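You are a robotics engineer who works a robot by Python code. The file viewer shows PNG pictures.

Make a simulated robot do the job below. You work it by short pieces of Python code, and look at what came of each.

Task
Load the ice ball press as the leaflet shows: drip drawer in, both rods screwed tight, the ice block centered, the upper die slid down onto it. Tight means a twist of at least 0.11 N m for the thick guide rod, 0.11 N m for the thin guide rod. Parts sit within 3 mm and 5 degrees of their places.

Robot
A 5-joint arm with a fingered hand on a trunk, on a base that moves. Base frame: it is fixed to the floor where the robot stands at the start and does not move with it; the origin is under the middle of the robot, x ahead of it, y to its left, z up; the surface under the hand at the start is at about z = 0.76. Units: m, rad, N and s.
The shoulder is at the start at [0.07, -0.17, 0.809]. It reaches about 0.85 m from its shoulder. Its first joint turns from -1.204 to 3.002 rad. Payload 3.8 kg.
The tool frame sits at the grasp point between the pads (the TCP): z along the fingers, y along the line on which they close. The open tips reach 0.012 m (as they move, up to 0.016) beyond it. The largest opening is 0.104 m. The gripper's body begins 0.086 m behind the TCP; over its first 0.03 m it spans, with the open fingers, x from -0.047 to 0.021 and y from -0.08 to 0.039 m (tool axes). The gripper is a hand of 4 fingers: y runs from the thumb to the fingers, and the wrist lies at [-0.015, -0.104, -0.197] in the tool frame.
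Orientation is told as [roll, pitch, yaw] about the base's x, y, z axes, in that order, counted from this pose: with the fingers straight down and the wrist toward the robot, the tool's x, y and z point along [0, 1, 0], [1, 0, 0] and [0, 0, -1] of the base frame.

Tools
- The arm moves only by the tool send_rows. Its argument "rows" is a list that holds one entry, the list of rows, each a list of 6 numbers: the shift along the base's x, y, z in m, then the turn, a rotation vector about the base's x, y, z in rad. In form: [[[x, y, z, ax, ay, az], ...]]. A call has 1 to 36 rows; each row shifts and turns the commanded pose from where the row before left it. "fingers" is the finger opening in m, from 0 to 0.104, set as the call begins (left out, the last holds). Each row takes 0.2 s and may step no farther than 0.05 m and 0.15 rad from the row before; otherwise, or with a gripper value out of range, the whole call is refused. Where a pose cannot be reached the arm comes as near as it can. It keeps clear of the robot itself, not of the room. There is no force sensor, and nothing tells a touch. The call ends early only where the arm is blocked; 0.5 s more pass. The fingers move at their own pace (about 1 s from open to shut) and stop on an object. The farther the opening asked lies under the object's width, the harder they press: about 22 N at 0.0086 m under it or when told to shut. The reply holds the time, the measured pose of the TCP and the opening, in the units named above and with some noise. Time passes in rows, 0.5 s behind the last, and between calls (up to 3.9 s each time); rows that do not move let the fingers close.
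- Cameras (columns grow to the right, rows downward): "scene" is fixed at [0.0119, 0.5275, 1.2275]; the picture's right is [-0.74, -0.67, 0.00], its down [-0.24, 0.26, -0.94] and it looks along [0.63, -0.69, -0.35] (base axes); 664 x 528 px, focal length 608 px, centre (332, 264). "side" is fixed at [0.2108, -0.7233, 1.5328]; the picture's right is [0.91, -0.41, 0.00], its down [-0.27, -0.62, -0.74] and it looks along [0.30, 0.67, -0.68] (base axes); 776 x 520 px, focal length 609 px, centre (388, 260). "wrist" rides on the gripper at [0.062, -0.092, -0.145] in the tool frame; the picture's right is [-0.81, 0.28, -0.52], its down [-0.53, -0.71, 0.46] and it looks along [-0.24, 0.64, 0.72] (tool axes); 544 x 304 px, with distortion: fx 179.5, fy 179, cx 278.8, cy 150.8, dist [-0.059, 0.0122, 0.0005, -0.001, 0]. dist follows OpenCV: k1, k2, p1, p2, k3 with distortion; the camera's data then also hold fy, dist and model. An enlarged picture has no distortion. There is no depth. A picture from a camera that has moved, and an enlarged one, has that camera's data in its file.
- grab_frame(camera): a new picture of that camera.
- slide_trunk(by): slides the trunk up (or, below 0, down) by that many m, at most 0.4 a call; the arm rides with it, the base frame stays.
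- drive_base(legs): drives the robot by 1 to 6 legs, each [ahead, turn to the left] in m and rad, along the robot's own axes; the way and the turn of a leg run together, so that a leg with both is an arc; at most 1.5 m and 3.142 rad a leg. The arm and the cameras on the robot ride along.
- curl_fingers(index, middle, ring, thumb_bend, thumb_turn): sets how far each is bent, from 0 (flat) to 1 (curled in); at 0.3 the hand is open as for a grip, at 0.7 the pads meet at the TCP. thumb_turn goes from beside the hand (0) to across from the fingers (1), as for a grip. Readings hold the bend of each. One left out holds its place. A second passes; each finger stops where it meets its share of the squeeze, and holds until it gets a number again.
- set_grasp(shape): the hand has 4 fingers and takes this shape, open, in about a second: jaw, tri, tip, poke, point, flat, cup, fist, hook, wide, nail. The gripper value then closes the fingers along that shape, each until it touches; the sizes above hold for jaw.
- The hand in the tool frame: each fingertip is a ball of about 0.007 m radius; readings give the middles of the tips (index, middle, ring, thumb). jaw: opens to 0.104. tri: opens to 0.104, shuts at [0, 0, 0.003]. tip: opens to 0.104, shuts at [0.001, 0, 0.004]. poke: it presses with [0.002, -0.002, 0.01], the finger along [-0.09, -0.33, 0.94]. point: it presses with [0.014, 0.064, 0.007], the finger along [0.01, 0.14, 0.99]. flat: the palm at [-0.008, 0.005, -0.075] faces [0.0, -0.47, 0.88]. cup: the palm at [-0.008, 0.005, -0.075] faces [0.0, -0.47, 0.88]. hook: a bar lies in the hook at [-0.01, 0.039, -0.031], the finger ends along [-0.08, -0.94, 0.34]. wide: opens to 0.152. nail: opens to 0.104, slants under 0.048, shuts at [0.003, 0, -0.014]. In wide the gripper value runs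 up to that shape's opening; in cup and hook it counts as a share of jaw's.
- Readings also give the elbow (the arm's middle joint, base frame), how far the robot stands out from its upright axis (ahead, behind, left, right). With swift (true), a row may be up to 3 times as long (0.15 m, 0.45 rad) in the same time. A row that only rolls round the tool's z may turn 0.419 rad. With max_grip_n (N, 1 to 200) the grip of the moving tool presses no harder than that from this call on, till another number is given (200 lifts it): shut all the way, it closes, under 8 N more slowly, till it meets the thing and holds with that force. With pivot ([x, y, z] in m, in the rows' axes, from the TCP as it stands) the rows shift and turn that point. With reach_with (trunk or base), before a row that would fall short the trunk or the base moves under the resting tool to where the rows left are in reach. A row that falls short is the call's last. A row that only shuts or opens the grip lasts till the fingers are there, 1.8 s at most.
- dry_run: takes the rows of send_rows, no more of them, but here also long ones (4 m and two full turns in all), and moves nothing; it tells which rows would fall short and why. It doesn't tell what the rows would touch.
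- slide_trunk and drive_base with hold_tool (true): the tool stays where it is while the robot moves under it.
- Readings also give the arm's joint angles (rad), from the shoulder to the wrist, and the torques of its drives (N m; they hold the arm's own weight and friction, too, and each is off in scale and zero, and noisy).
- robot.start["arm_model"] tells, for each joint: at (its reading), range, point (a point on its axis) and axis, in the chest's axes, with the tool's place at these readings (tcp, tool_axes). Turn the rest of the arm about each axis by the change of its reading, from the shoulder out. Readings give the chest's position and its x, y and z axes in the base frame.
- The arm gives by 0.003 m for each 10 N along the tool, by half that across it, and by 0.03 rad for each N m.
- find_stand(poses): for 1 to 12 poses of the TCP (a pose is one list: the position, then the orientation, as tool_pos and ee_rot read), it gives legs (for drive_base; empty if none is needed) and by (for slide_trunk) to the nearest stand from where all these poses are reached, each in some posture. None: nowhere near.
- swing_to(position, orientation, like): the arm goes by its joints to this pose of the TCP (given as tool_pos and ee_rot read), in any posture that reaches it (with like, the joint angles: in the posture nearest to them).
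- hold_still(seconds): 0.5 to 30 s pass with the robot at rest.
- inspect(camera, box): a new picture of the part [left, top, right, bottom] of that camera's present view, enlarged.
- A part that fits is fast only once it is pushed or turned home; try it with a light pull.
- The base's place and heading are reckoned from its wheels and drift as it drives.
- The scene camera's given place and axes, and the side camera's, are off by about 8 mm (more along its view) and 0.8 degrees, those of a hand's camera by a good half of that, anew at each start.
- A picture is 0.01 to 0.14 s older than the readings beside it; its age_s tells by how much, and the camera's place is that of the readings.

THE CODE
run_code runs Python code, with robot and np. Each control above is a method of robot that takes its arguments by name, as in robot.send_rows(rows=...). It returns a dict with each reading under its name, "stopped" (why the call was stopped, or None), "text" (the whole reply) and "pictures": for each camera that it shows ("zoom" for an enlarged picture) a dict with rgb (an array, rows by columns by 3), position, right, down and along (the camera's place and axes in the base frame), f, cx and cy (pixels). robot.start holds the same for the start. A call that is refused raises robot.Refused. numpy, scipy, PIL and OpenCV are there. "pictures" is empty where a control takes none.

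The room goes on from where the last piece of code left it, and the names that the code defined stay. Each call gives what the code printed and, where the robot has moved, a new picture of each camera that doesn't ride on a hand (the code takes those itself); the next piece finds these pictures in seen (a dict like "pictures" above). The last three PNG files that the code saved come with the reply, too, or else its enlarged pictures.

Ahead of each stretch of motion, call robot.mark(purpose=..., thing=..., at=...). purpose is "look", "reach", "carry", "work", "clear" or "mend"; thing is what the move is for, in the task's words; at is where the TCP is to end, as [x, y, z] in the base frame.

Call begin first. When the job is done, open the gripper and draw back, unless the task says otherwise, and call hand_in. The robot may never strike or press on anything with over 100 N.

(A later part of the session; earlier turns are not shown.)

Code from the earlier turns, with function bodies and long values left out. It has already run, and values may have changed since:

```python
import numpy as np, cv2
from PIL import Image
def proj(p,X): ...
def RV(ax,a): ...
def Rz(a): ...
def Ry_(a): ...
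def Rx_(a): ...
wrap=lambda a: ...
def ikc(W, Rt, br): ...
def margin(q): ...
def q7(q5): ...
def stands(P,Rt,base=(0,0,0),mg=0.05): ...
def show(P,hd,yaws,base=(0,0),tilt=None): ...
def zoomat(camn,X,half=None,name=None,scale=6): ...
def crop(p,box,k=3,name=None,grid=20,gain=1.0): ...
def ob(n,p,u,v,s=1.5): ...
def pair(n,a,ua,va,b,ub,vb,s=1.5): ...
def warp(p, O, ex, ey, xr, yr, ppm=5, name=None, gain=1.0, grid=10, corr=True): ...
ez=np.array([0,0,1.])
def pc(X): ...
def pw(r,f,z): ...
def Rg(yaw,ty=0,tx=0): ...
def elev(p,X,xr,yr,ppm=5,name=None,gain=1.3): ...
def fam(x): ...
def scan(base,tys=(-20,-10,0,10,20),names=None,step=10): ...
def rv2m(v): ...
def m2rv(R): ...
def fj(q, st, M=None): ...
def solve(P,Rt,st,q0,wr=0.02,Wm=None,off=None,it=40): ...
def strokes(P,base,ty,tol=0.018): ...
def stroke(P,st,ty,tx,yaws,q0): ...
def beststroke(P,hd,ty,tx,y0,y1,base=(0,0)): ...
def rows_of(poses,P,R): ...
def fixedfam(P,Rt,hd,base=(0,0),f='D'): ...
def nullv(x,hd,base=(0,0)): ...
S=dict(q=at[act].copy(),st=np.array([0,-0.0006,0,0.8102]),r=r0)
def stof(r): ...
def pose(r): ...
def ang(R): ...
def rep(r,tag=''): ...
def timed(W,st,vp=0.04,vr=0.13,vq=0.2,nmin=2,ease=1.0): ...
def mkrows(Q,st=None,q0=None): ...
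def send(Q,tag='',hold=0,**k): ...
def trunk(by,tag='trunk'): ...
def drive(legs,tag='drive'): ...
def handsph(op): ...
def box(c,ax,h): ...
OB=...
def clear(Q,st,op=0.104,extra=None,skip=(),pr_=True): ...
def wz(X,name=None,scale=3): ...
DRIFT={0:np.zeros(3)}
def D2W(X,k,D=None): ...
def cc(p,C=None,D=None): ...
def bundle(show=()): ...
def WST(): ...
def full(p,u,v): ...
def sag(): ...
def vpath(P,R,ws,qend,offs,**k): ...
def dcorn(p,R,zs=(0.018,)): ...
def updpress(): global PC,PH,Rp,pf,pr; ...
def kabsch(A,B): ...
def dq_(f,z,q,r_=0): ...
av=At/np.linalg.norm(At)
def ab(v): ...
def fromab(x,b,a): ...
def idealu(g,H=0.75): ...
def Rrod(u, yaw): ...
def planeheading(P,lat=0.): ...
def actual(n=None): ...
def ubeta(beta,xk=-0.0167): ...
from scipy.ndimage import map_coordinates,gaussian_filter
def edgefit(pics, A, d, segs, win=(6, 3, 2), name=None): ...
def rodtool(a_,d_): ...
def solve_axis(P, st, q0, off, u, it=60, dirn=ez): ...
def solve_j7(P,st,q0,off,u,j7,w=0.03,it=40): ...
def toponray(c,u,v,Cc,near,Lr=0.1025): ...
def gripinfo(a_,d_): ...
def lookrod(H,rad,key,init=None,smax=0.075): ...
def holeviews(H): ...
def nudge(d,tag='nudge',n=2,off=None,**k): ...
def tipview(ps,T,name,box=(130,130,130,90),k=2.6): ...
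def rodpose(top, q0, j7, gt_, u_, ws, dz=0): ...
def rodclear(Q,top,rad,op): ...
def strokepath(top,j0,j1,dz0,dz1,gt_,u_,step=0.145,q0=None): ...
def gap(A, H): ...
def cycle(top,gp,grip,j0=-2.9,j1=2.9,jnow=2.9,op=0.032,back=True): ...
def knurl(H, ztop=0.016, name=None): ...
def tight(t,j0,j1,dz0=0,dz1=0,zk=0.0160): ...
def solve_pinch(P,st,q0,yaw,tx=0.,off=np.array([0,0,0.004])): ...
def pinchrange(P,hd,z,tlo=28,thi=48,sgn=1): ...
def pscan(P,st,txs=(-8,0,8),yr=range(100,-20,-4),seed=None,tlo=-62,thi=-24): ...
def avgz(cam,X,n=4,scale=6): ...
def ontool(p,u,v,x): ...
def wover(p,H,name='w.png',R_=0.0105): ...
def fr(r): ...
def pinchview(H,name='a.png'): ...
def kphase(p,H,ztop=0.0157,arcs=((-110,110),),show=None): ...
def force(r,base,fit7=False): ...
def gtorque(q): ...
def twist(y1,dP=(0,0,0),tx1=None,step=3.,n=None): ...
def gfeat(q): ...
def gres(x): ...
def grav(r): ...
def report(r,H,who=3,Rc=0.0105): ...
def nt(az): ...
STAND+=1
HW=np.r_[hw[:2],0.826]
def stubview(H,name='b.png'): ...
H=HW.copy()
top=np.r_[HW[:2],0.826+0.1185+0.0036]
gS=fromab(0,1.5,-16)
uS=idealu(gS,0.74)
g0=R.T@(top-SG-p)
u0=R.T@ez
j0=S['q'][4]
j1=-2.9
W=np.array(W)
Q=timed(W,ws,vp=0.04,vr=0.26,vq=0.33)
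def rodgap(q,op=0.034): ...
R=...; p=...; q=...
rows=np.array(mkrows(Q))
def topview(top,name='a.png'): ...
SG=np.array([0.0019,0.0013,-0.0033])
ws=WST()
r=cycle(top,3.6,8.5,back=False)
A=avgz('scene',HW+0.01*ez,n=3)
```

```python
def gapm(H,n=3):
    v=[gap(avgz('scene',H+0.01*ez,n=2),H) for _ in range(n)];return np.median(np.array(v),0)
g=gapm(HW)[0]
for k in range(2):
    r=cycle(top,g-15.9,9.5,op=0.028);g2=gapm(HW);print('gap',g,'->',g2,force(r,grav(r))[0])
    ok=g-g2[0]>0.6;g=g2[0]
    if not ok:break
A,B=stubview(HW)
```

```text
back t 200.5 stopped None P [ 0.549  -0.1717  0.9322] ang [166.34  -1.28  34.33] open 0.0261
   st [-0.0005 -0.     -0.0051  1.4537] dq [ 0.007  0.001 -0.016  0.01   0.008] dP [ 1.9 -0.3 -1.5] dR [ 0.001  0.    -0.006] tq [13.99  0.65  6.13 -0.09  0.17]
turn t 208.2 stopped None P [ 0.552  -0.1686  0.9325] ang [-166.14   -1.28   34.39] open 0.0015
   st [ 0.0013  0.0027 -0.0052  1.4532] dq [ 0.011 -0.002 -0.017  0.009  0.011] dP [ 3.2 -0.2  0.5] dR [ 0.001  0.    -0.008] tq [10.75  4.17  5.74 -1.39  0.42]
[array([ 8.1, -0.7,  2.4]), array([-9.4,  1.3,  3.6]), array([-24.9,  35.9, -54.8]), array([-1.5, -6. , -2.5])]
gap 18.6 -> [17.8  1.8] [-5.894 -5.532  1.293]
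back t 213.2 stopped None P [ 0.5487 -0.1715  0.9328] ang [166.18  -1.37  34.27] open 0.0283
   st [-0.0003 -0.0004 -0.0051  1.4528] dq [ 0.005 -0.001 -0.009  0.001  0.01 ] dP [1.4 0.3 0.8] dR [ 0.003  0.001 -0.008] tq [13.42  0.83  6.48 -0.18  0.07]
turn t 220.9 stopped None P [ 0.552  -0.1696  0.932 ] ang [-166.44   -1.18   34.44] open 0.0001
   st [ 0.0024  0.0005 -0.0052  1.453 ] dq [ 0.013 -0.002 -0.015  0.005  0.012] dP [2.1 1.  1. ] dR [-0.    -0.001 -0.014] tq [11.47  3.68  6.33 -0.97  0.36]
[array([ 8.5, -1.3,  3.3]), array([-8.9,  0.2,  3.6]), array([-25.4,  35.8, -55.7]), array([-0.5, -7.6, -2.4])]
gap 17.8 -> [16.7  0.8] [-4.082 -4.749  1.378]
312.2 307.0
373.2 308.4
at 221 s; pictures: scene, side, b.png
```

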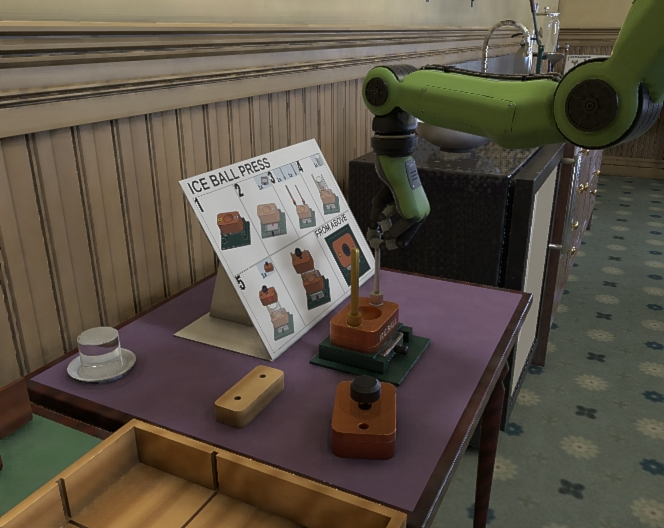

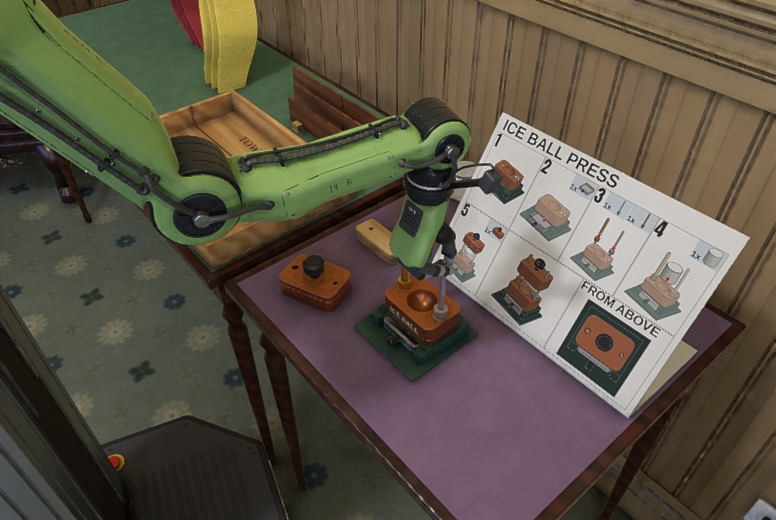

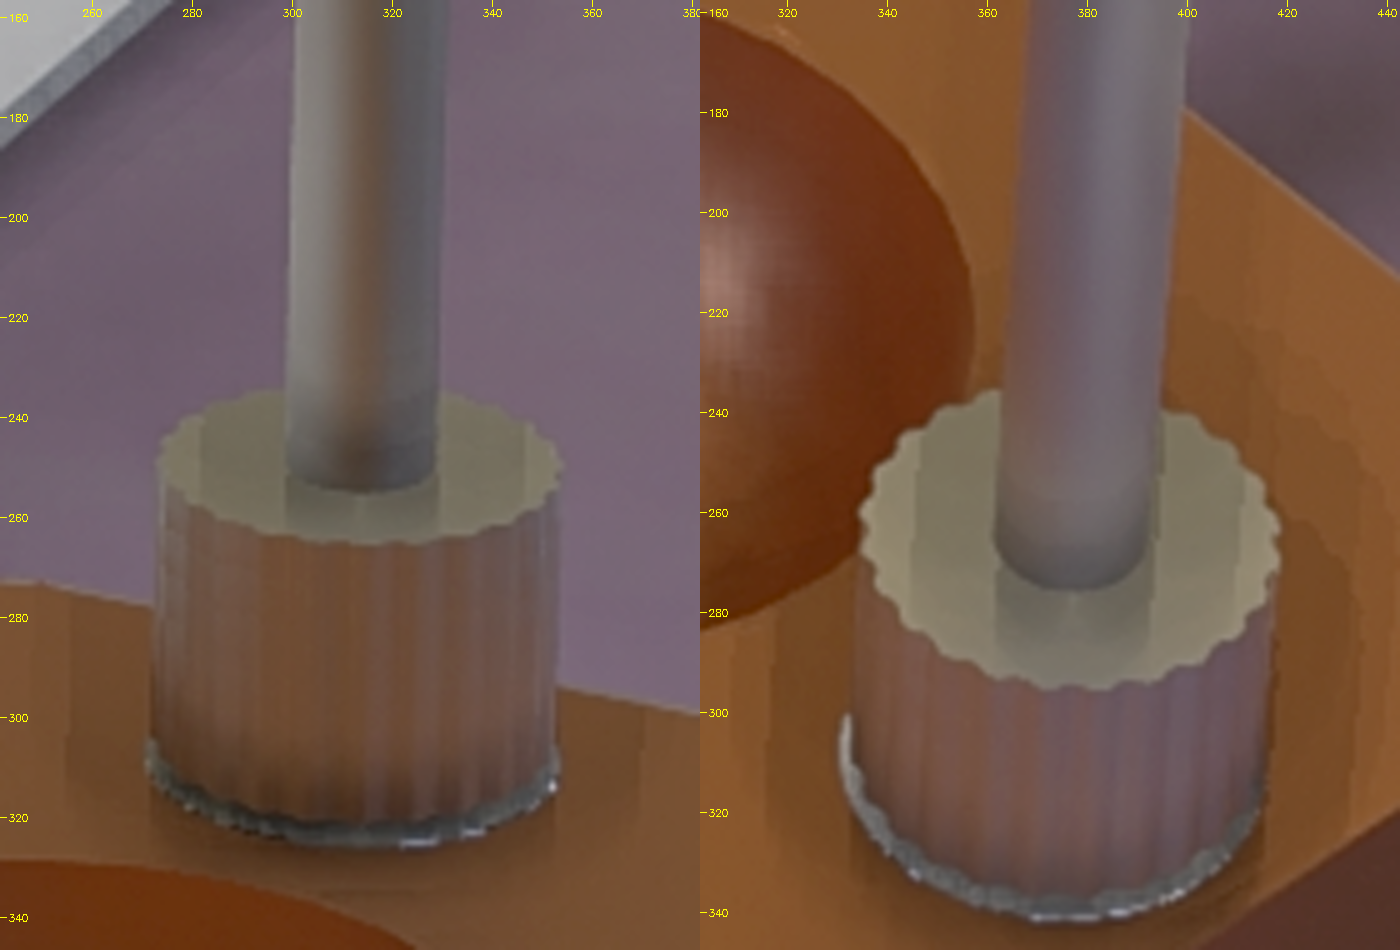

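```python
def kp(H,zt,n=3):
    B=avgz('side',H+0.012*ez,n=n);c=cc(B);acc=B['rgb'].astype(float);dvw=c['position']-H;a0=np.arctan2(dvw[1],dvw[0]);th=a0+np.radians(np.arange(-125,125,0.5));sig=0
    for rr in np.arange(0.0097,0.0112,0.0002):
        uv=proj(c,H+zt*ez+rr*np.c_[np.cos(th),np.sin(th),0*th]);v=np.stack([map_coordinates(acc[...,k],[uv[:,1],uv[:,0]],order=3) for k in range(3)],1);sig=sig+v[:,1]/(v.sum(1)+1)
    sig=sig-gaussian_filter(sig,15);out=[]
    for a,b in((-120,-40),(-45,45),(40,120),(-120,120)):
        w=np.zeros(len(th));m=(th-a0>=np.radians(a))&(th-a0<=np.radians(b));w[m]=np.hanning(m.sum());F=(sig*w*np.exp(-24j*th)).sum();out.append((round(float(np.degrees(np.angle(F))/24%15),1),round(float(abs(F)),2)))
    return out
print(kp(HW,0.0167))
r=cycle(top,0.95,12,op=0.028,j0=-2.95,j1=2.82);g=gapm(HW);print('gap',g,force(r,grav(r))[0],kp(HW,g[0]*1e-3))
t=np.r_[top[:2],H[2]+0.1185-0.0005]
r=send(strokepath(t,2.82,2.95,0,0,gS,uS,step=0.13),'more');g=gapm(HW);print('gap',g,kp(HW,g[0]*1e-3))
A,B=stubview(HW)
```

```text
[(4.4, 2.93), (4.6, 2.11), (3.9, 1.62), (4.6, 5.68)]
back t 226.1 stopped None P [ 0.549  -0.1726  0.9341] ang [169.29  -1.23  34.21] open 0.0289
   st [-0.0006 -0.0006 -0.0051  1.4541] dq [ 0.006  0.    -0.005 -0.004  0.006] dP [ 2.  -0.6  1.8] dR [ 0.     0.003 -0.004] tq [13.48  0.35  6.55 -0.23  0.15]
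turn t 233.7 stopped None P [ 0.5518 -0.1698  0.9324] ang [-161.68   -1.18   34.44] open 0.0
   st [ 0.0012  0.0012 -0.0052  1.4536] dq [ 0.012 -0.001 -0.01   0.004  0.012] dP [3.2 0.1 1.5] dR [-0.    -0.001 -0.011] tq [11.52  5.91  5.69 -1.67  0.37]
[array([ 9.1, -2.4,  2.4]), array([-9.1,  0.9,  2.4]), array([-25.3,  37. , -54.6]), array([-0.9, -6.4, -3. ])]
gap [15.8  0.3] [-7.14  -6.999  2.868] [(0.8, 2.18), (0.8, 2.23), (0.3, 1.53), (0.7, 5.74)]
more t 234.6 stopped None P [ 0.552  -0.1701  0.9324] ang [-168.99   -1.13   34.67] open 0.0
   st [ 0.0015  0.0007 -0.0051  1.4536] dq [ 0.01  -0.001 -0.007  0.005  0.009] dP [3.  0.3 1.5] dR [-0.001 -0.005 -0.008] tq [11.12  4.17  5.65 -1.49  0.37]
gap [15.8  0.3] [(1.5, 2.35), (1.2, 2.23), (0.5, 1.52), (1.2, 5.92)]
312.2 307.0
373.2 308.4
at 235 s; pictures: scene, side, b.png
```

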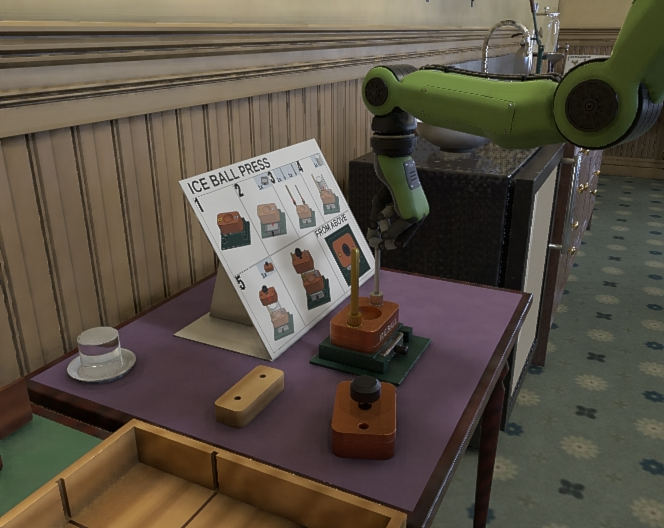

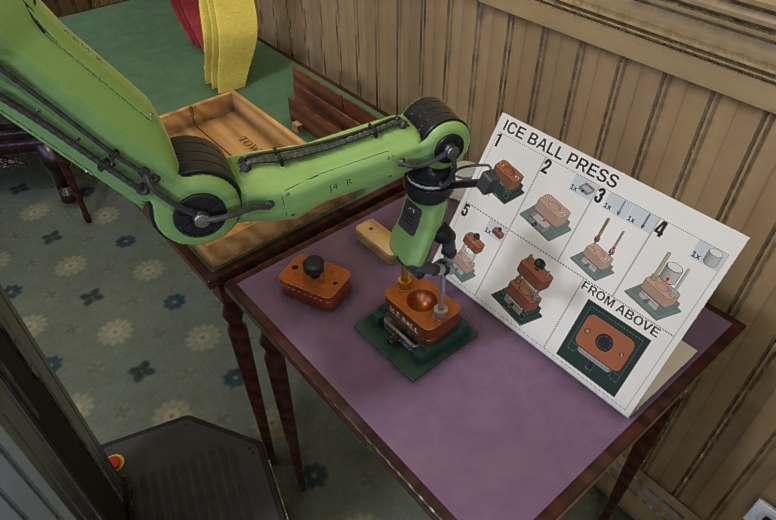

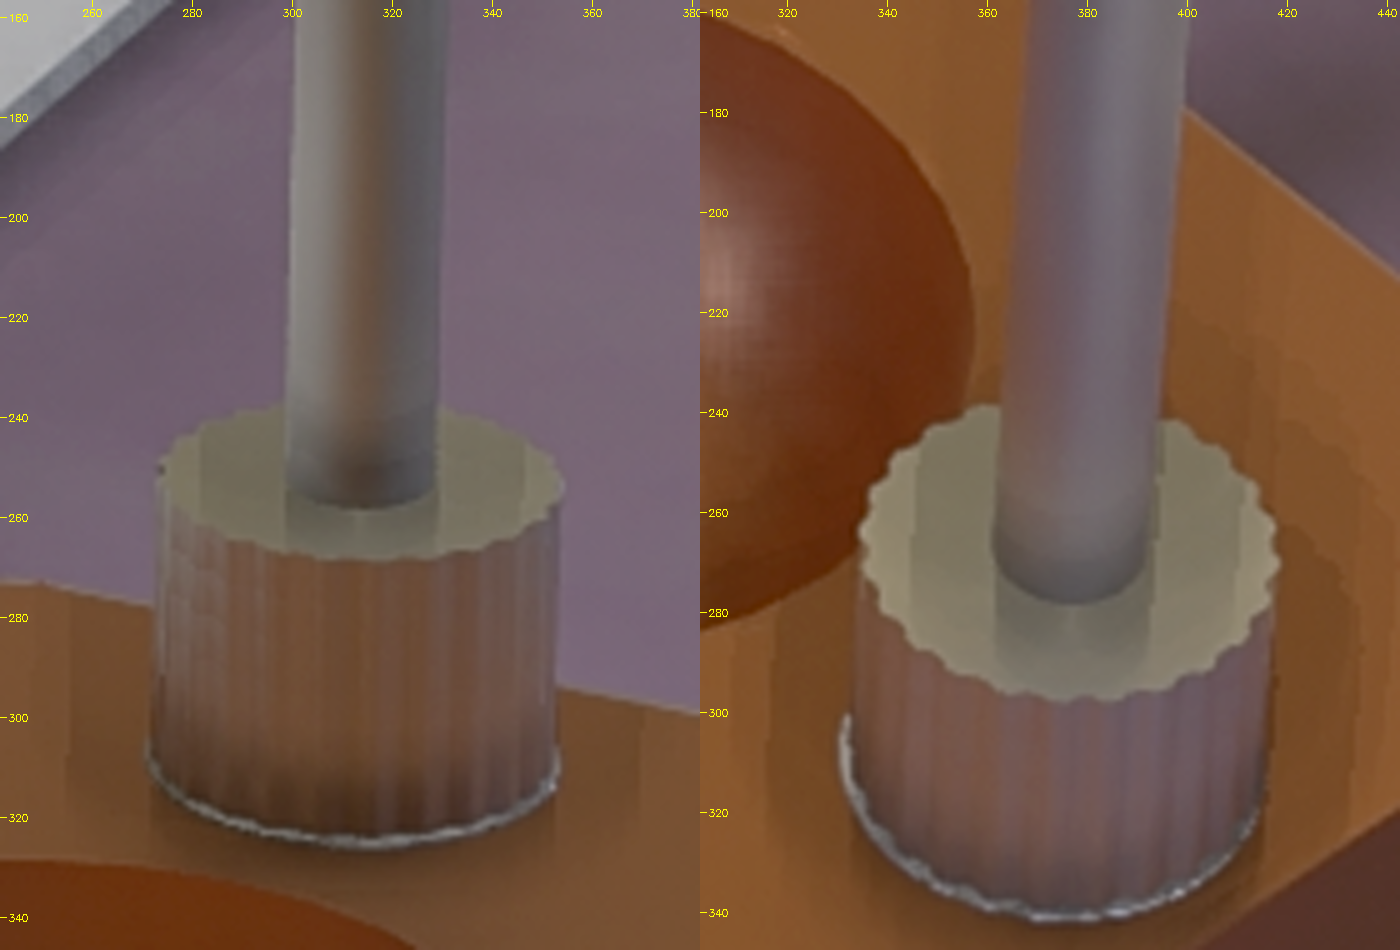

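```python
ws=WST();stf=ws.copy();print(ws,S['q'])
OB['thin']=(np.r_[HW[:2],0.885],np.eye(3),np.array([0.004,0.004,0.059]))
OFFP=np.array([0,0,0.003]);SG=np.array([0.0015,0.0005,-0.0005])
Pc=HW+0.0112*ez-SG;q=np.array([0.05,0.05,1.3,-0.45,0.85])
for y in(-36,-40,-43,-46,-50):
    q,e,t_=solve_pinch(Pc,ws,q,ws[2]+np.radians(y),0,OFFP);print(y,round(t_,1),q.round(3),e)
```

```text
[-0.0004 -0.0009 -0.0063  1.454 ] [ 0.4231 -0.0132  1.2394 -1.7116  2.9415]
-36 28.9 [ 0.115  0.054  1.145 -0.465  0.816] 3.3422138886441676e-16
-40 34.4 [ 0.094  0.056  1.126 -0.371  0.925] 3.461047940404909e-14
-43 39.4 [ 0.08   0.058  1.098 -0.273  1.013] 1.154378381259982e-14
-46 45.6 [ 0.071  0.059  1.045 -0.139  1.109] 7.986633465710723e-13
-50 57.1 [0.089 0.059 0.878 0.154 1.264] 6.023727294975535e-14
at 235 s; pictures: none, as the robot has not moved
```

```python
qd,e,t_=solve_pinch(Pc,ws,q,ws[2]+np.radians(-47.7),0,OFFP);print(qd,t_)
pd,Rd,_,_=fj(qd,ws);u1=Rd.T@ez
topn=np.r_[HW[:2],0.9443];p,R,_,_=fj(S['q'],ws);g0=R.T@(topn-SG-p);g1=OFFP+0.014*u1
qt,_,_=solve(topn-SG,Rd,ws,qd,off=g1)
def trisph(op):
    h=op/2+0.007;s=[]
    for x in(0.009,-0.009): s+=[(x,h,0.004,0.0075),(x,0.015+0.88*h,-0.009,0.008),(x,0.027+0.62*h,-0.031,0.0095),(x,0.028+0.3*h,-0.05,0.011),(x,0.028,-0.07,0.013)]
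    s+=[(-0.026,-0.003,-0.038,0.009),(-0.026,0.029,-0.032,0.01),(-0.026,0.013,-0.035,0.009),(-0.025,-0.007,-0.055,0.008),(-0.028,0.028,-0.06,0.012)]
    s+=[(0,-h-0.001,0.003,0.0085),(0,-h-0.004,-0.01,0.0095),(0,-0.018-0.6*h,-0.035,0.012),(0,-0.028-0.3*h,-0.06,0.016),(-0.012,0,-0.105,0.036),(-0.012,-0.04,-0.12,0.04),(-0.015,-0.07,-0.155,0.045),(-0.015,-0.104,-0.197,0.06),(0.062,-0.092,-0.145,0.03)]
    return np.array(s)
hs_old=handsph;handsph=trisph
W=[S['q']];q0=S['q'].copy();dz=(topn[2]-0.014)-(HW[2]+0.0112)
for s in np.linspace(0,1,31)[1:]:
    a=min(1,s/0.75);b=max(0,(s-0.5)/0.5);b=b**1.4
    qq=q0+(qt-q0)*a;R=fj(qq,ws)[1];lam=min(1,a*1.3)
    qq,_,_=solve(topn-SG-b*dz*ez,R if s<1 else Rd,ws,qq,off=g0+(g1-g0)*lam);W.append(qq)
W[-1]=qd;Q=timed(np.array(W),ws,vp=0.022,vr=0.145,vq=0.25);print(len(Q))
for q in Q:p,R,_,_=fj(q,ws);o=clear([q],ws,op=0.06,pr_=False);print(q.round(2),ang(R),(p+R@OFFP+SG-HW).round(4),o['thin'][::2],o['thick'][::2],o['press'][::2])
```

```text
[ 0.0711  0.0594  0.9945 -0.0372  1.1703] 49.838306435878515
19
[ 0.4  -0.01  1.27 -1.69  2.9 ] [-166.25   -0.9    35.85] [0.0024 0.0005 0.1026] (0.017, 0) (0.05, 12) (0.072, 0)
[ 0.37 -0.01  1.32 -1.66  2.82] [-161.58    0.11   38.65] [0.003  0.0014 0.1033] (0.015, 0) (0.051, 10) (0.072, 5)
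[ 0.32 -0.    1.39 -1.6   2.69] [-154.71    2.48   42.45] [0.0037 0.0027 0.1043] (0.012, 0) (0.053, 10) (0.071, 5)
[ 0.27  0.    1.44 -1.53  2.57] [-148.02    5.75   45.62] [0.004  0.0039 0.1053] (0.011, 0) (0.055, 10) (0.07, 5)
[ 0.22  0.01  1.49 -1.45  2.45] [-141.51    9.76   48.02] [0.0038 0.0049 0.1061] (0.008, 5) (0.056, 15) (0.069, 5)
[ 0.18  0.02  1.52 -1.37  2.32] [-135.13   14.36   49.58] [0.0033 0.0058 0.1067] (0.006, 5) (0.051, 15) (0.069, 6)
[ 0.14  0.02  1.55 -1.28  2.2 ] [-128.75   19.39   50.18] [0.0026 0.0064 0.1071] (0.005, 5) (0.045, 15) (0.069, 6)
[ 0.1   0.03  1.57 -1.19  2.08] [-122.23   24.67   49.74] [0.0017 0.0068 0.1073] (0.005, 5) (0.04, 15) (0.07, 5)
[ 0.07  0.04  1.58 -1.09  1.96] [-115.35   30.03   48.12] [0.0006 0.0068 0.1072] (0.007, 5) (0.036, 15) (0.071, 5)
[ 0.04  0.04  1.58 -0.99  1.84] [-107.84   35.27   45.13] [-0.0005  0.0066  0.1067] (0.009, 5) (0.033, 15) (0.072, 5)
[ 0.01  0.05  1.58 -0.88  1.72] [-99.44  40.18  40.61] [-0.0014  0.006   0.105 ] (0.012, 5) (0.031, 15) (0.073, 5)
[-0.01  0.06  1.55 -0.76  1.61] [-89.85  44.45  34.3 ] [-0.0022  0.0051  0.0992] (0.014, 5) (0.031, 15) (0.071, 5)
[-0.02  0.06  1.5  -0.63  1.49] [-78.91  47.76  26.11] [-0.002   0.0037  0.0916] (0.017, 5) (0.032, 15) (0.067, 5)
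[-0.03  0.07  1.44 -0.49  1.36] [-66.77  49.8   16.22] [-0.0012  0.0022  0.0831] (0.02, 5) (0.034, 15) (0.064, 5)
[-0.03  0.07  1.37 -0.35  1.24] [-54.03  50.22   5.25] [-0.0003  0.0007  0.0741] (0.023, 5) (0.037, 15) (0.06, 5)
[-0.01  0.07  1.26 -0.23  1.18] [-48.07  49.83  -0.01] [ 0.    -0.     0.055] (0.024, 0) (0.039, 15) (0.044, 5)
[ 0.03  0.06  1.14 -0.14  1.18] [-48.06  49.84  -0.  ] [ 0.     -0.      0.0331] (0.024, 0) (0.039, 15) (0.025, 15)
[ 0.05  0.06  1.05 -0.07  1.17] [-48.06  49.84  -0.  ] [ 0.     -0.      0.0185] (0.024, 0) (0.039, 15) (0.01, 15)
[ 0.07  0.06  0.99 -0.04  1.17] [-48.06  49.84   0.  ] [-0.     -0.      0.0112] (0.024, 0) (0.039, 15) (0.003, 15)
at 235 s; pictures: none, as the robot has not moved
```

```python
robot.mark(purpose='reach',thing='thin guide rod (its knurled collar)',at=[0.547,-0.173,0.839])
r=send(np.vstack([[S['q']],Q]),'to collar',fingers=0.064,max_grip_n=200);print(np.array(r['fingertips'])*1000,force(r,grav(r)))
def collarview(H,name='a.png'):
    Pa,Ra=actual();T=Pa+np.array(S['r']['fingertips'])@Ra.T
    print('index,thumb rel hole',(1000*(T[[0,3]]-H)).round(1).tolist(),'pinch pt',(1000*(Pa+Ra@OFFP-H)).round(1))
    A=avgz('scene',H+0.012*ez,n=3);c=cc(A);u,v=proj(c,H+0.012*ez)[0].astype(int)
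    im=crop({'rgb':(255*(A['rgb']/255.)**0.7).astype(np.uint8)},(u-130,v-100,u+130,v+110),4)
    a,b=proj(c,T[3])[0];cv2.circle(im,(int((a-u+130+.5)*64),int((b-v+100+.5)*64)),int(0.0075*c['f']/((T[3]-c['position'])@c['along'])*64),(255,0,0),1,cv2.LINE_AA,4)
    Image.fromarray(im).save(name)
    p,wv=wz(H+0.012*ez,None,scale=5);wover(p,H);return A,p
A,Pw=collarview(HW)
```

```text
to collar t 239.9 stopped None P [ 0.548  -0.1715  0.8413] ang [-48.59  50.3    0.45] open 0.0628
   st [-0.0005 -0.0006 -0.0051  1.455 ] dq [ 0.002 -0.     0.003 -0.001  0.012] dP [3.  1.4 0.7] dR [ 0.009 -0.003 -0.004] tq [8.9  1.44 6.12 0.98 0.09]
[[  8.2  39.4   4.5]
 [ -9.4  38.2   3.5]
 [-25.   -6.6 -56.8]
 [  0.2 -40.    2.7]] (array([ 1.874,  0.651, -1.399]), array([-0.05,  0.  ,  0.25, -0.1 ,  0.02]))
index,thumb rel hole [[32.8, -24.7, 18.5], [-24.9, 30.3, 13.9]] pinch pt [ 1.8  0.5 13.4]
at 240 s; pictures: scene, side, a.png, w.png
```

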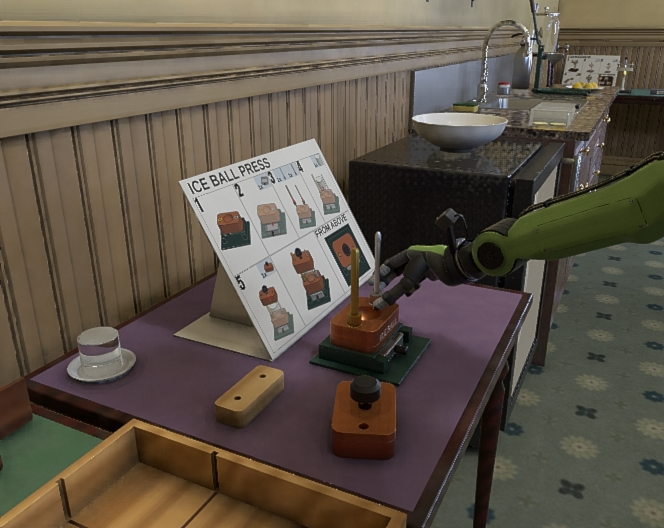

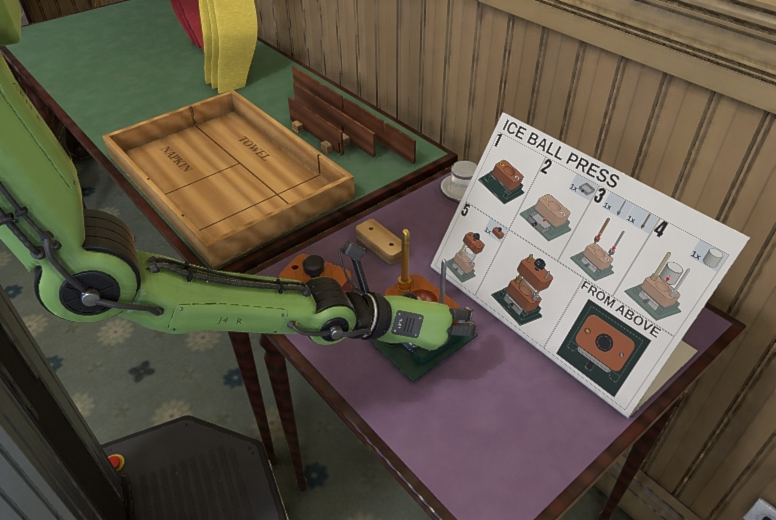

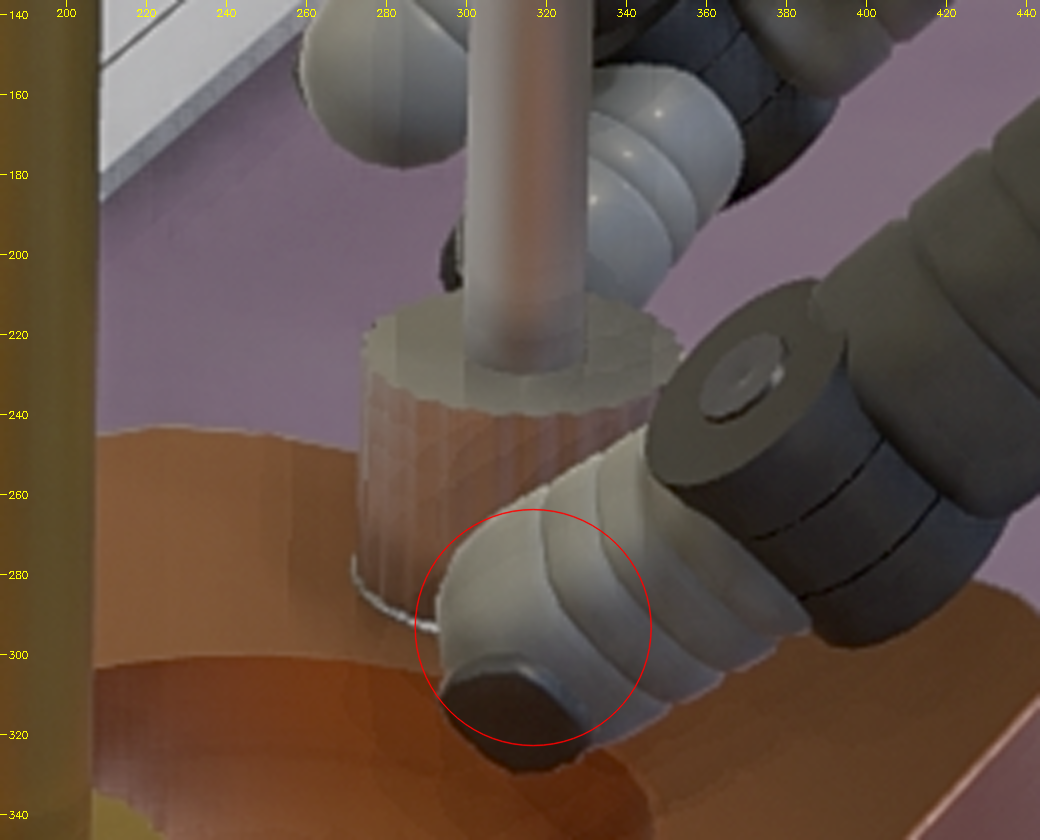

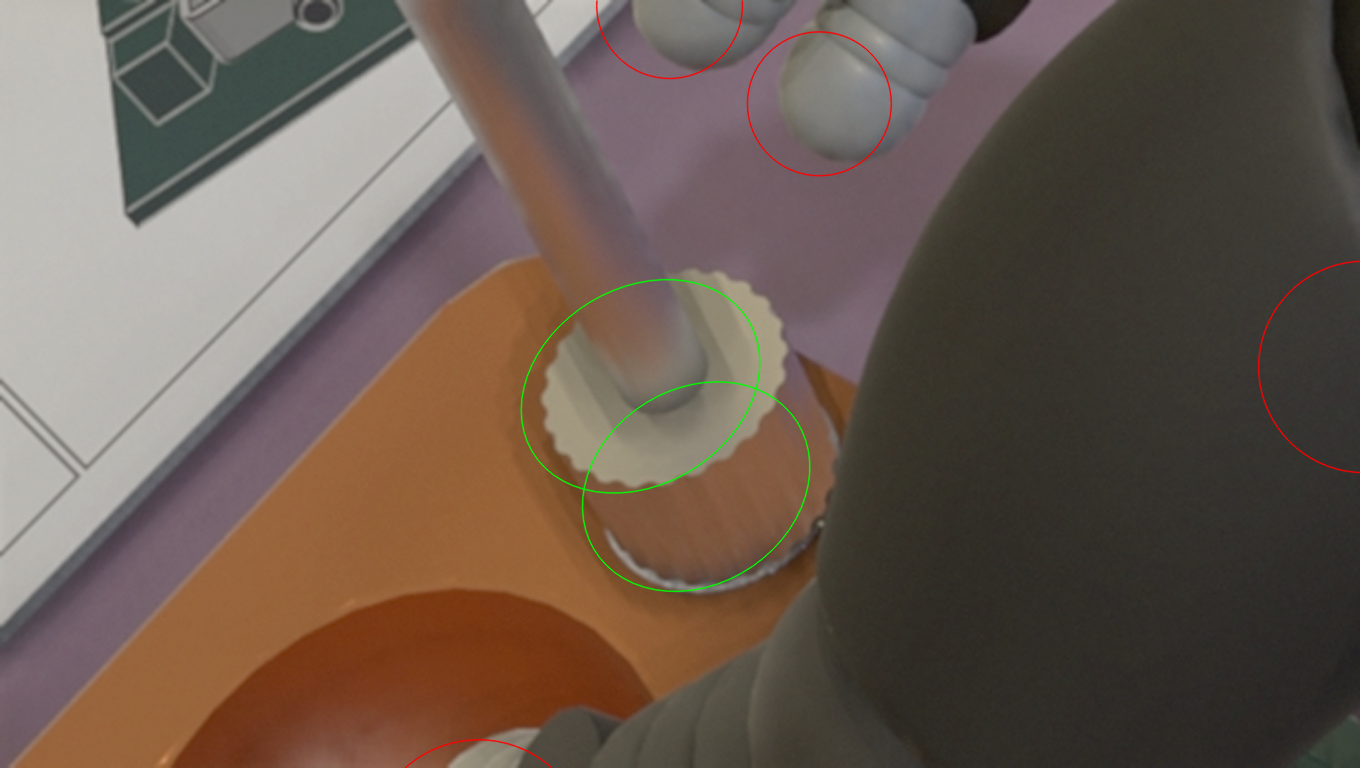

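```python
def kw(H,zt=0.0158,n=3,name=None,arc=(-180,180)):
    ps=[wz(H+0.012*ez,None,scale=6)[0] for _ in range(n)];p=ps[0];p['stand']=STAND;c=cc(p);acc=np.mean([q['rgb'].astype(float) for q in ps],0)
    ch=gaussian_filter((acc[...,1]-0.5*acc[...,2]-0.5*acc[...,0])/(acc.sum(2)+1),0.7);lum=gaussian_filter(acc[...,1],0.7)
    th=np.radians(np.arange(0,360,1.));cs=np.c_[np.cos(th),np.sin(th),0*th];ui=proj(c,H+zt*ez+0.0094*cs);uo=proj(c,H+zt*ez+0.0112*cs);best=(-9,0,0)
    for du in np.arange(-20,21,1.):
        for dv in np.arange(-20,21,1.):
            s=(map_coordinates(ch,[ui[:,1]+dv,ui[:,0]+du],order=1)-map_coordinates(ch,[uo[:,1]+dv,uo[:,0]+du],order=1));s=np.clip(s,-0.01,0.03).mean()
            if s>best[0]:best=(s,du,dv)
    _,du,dv=best;th=np.radians(np.arange(0,360,0.5));cs=np.c_[np.cos(th),np.sin(th),0*th];rs=np.arange(0.0090,0.0116,0.0001);im=[]
    for rr in rs:
        uv=proj(c,H+zt*ez+rr*cs)+[du,dv];im.append(np.stack([map_coordinates(acc[...,k],[uv[:,1],uv[:,0]],order=3) for k in range(3)],1))
    im=np.array(im);g=(im[...,1]-0.5*im[...,2]-0.5*im[...,0])/(im.sum(2)+1);sig=g[(rs>0.0096)&(rs<0.0112)].mean(0);sig=sig-gaussian_filter(sig,15,mode='wrap');out=[]
    for a in(45,135,225,315):
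        d=(np.degrees(th)-a+180)%360-180;w=np.where(np.abs(d)<55,np.cos(np.radians(d*90/55))**2,0);F=(sig*w*np.exp(-24j*th)).sum();out.append((round(float(np.degrees(np.angle(F))/24%15),1),round(float(abs(F)),2)))
    KWI.append(im)
    if name:Image.fromarray(np.clip(np.vstack(KWI[-5:])*1.3,0,255).astype(np.uint8)).resize((1440,130*len(KWI[-5:])),Image.BICUBIC).save(name)
    return out,(du,dv)
KWI=[];print(kw(HW))
robot.mark(purpose='work',thing='thin guide rod (screw tight)',at=[0.566,-0.175,0.840])
yv=Rd[:,1].copy();yv[2]=0;yv/=np.linalg.norm(yv);hv=np.array([-yv[1],yv[0],0]);print(yv,hv)
r=nudge(2*yv+1*hv+np.array([0,0,-3.8]),'level',n=2,off=OFFP)
r=robot.curl_fingers(thumb_bend=0.82);rep(r,'thumb on');fr(r);report(r,HW)
A,Pw=collarview(HW);print(kw(HW,name='b.png'))
```

```text
([(1.0, 0.35), (13.7, 0.5), (0.6, 0.51), (2.1, 0.21)], (np.float64(10.0), np.float64(-3.0)))
[ 0.6683 -0.7439  0.    ] [0.7439 0.6683 0.    ]
level t 240.6 stopped None P [ 0.5491 -0.1734  0.8379] ang [-48.45  50.31   0.27] open 0.0628
   st [-0.0004 -0.0007 -0.0051  1.455 ] dq [ 0.002 -0.001  0.004 -0.     0.012] dP [1.9 0.5 1.1] dR [ 0.008 -0.004 -0.004] tq [8.24 1.92 6.09 0.79 0.05]
thumb on t 241.8 stopped None P [ 0.5445 -0.1672  0.8375] ang [-48.67  50.3    0.63] open 0.0342
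   st [-0.0027  0.0026 -0.0041  1.4546] dq [-0.007 -0.006  0.009 -0.004  0.01 ] dP [-0.6  2.8  1.1] dR [ 0.011 -0.001 -0.004] tq [12.99 11.15  7.94  1.47  0.2 ]
   tips [[8.2, 39.4, 4.5], [2.8, -9.9, 2.9]] [0.45, 0.46, 0.95, 0.68, 1.0]
   F [  8.6 -14.3  -1.6] res [ 0.03  0.   -0.11  0.01  0.01] az 118 dist 15.1 h 11.9 N 16.7 Ft 0.9 twist 0.01 mast [-2.7  2.6]
index,thumb rel hole [[29.3, -20.3, 14.7], [-7.0, 13.3, 11.9]] pinch pt [-1.7  4.8  9.6]
([(13.3, 0.36), (0.4, 0.13), (3.9, 0.61), (0.2, 0.33)], (np.float64(4.0), np.float64(3.0)))
at 242 s; pictures: scene, side, a.png, w.png, b.png
```

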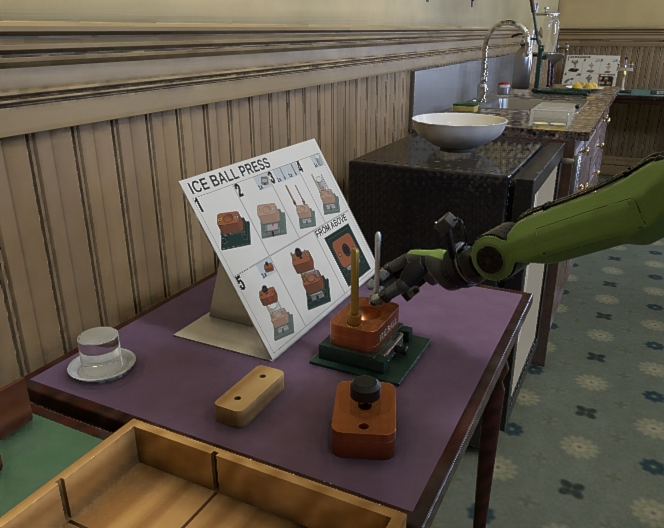

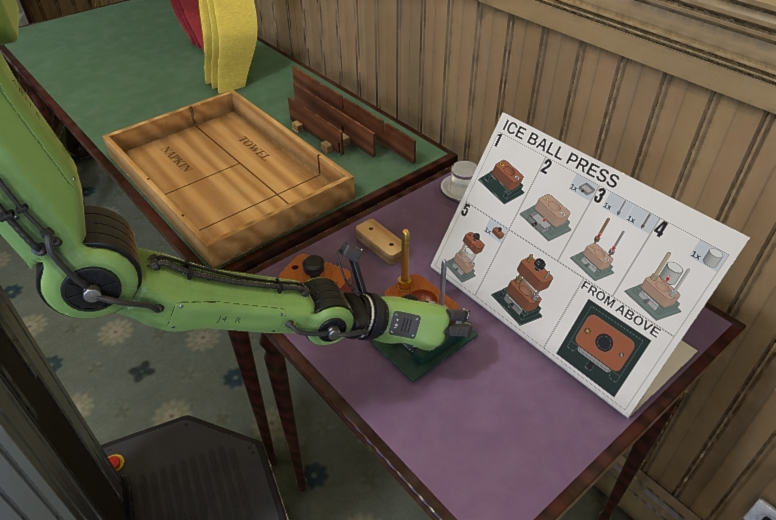

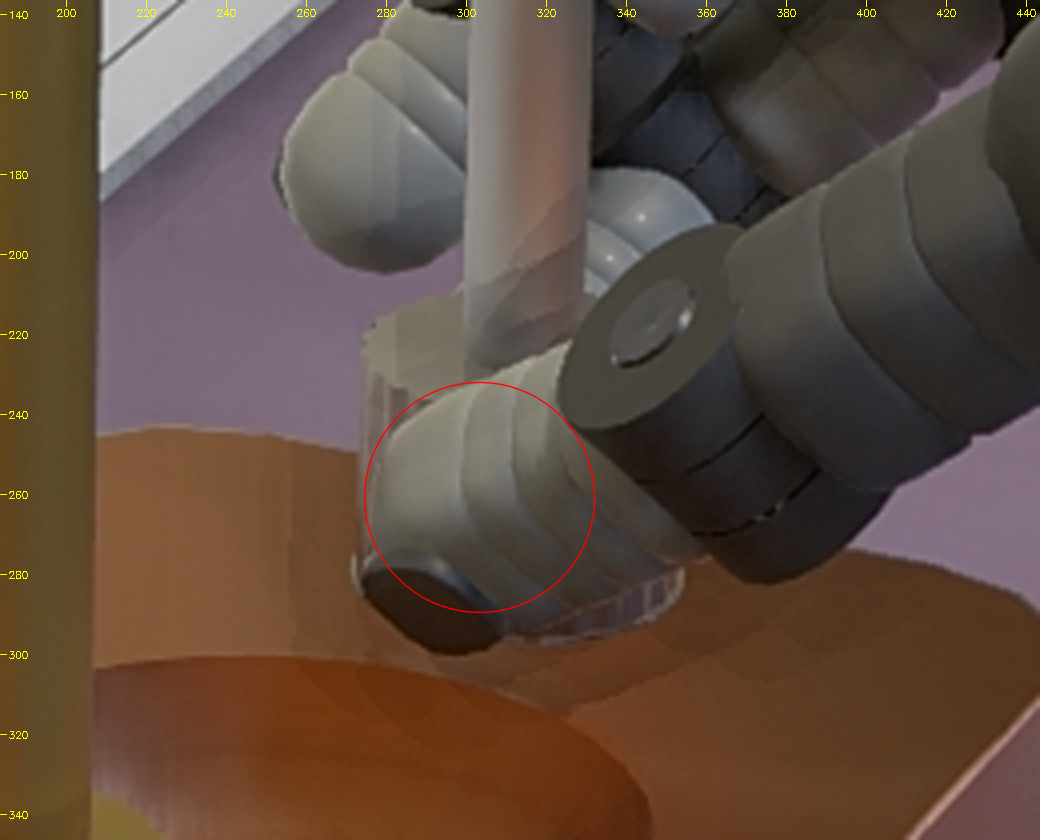

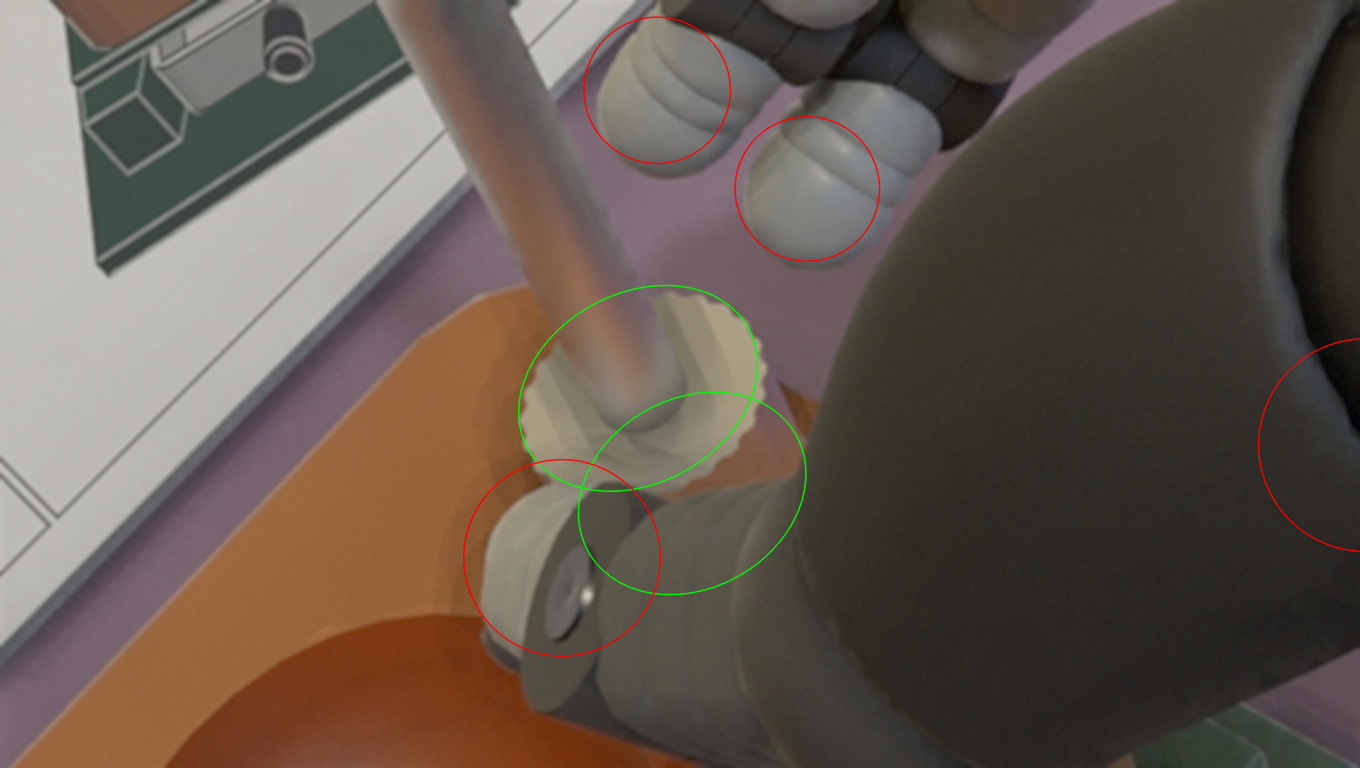

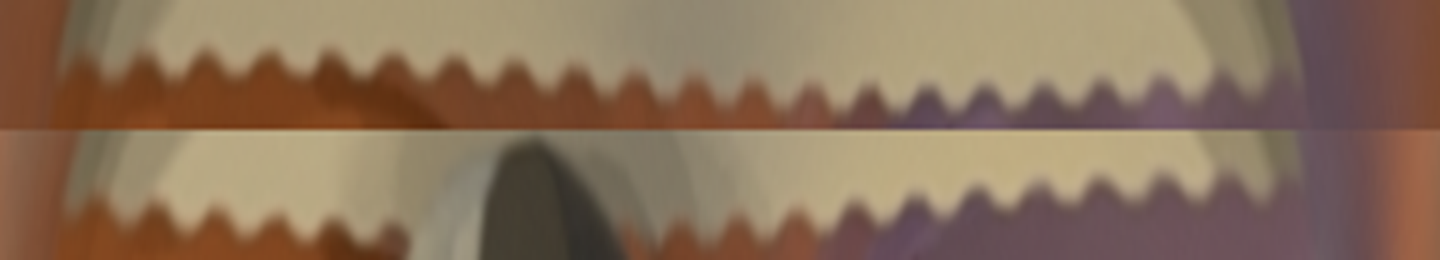

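```python
r=nudge(9*yv+8*hv+np.array([0,0,2.]),'drag',n=4,off=OFFP);fr(r);report(r,HW)
A,Pw=collarview(HW);print(kw(HW,name='b.png'))
```

```text
drag t 242.9 stopped None P [ 0.5533 -0.1661  0.8379] ang [-49.25  50.19   1.16] open 0.0364
   st [-0.0033  0.0044 -0.005   1.4529] dq [-0.016 -0.009  0.017 -0.009  0.011] dP [-3.   3.9  1.2] dR [ 0.015  0.004 -0.004] tq [16.67 13.28  8.5   2.05  0.23]
   tips [[8.2, 39.4, 4.5], [0.4, -11.3, 2.8]] [0.45, 0.46, 0.95, 0.68, 1.0]
   F [ 15.3 -17.3  -3.6] res [-0.09  0.    0.35 -0.18  0.05] az 91 dist 14.4 h 10.6 N 17.7 Ft 14.8 twist 0.156 mast [-3.3  4.4]
index,thumb rel hole [[38.1, -19.3, 14.8], [-0.3, 14.4, 10.6]] pinch pt [ 7.1  5.9 10. ]
([(6.6, 0.3), (10.1, 0.05), (5.5, 0.04), (2.0, 0.2)], (np.float64(7.0), np.float64(-3.0)))
at 243 s; pictures: scene, side, a.png, w.png, b.png
```

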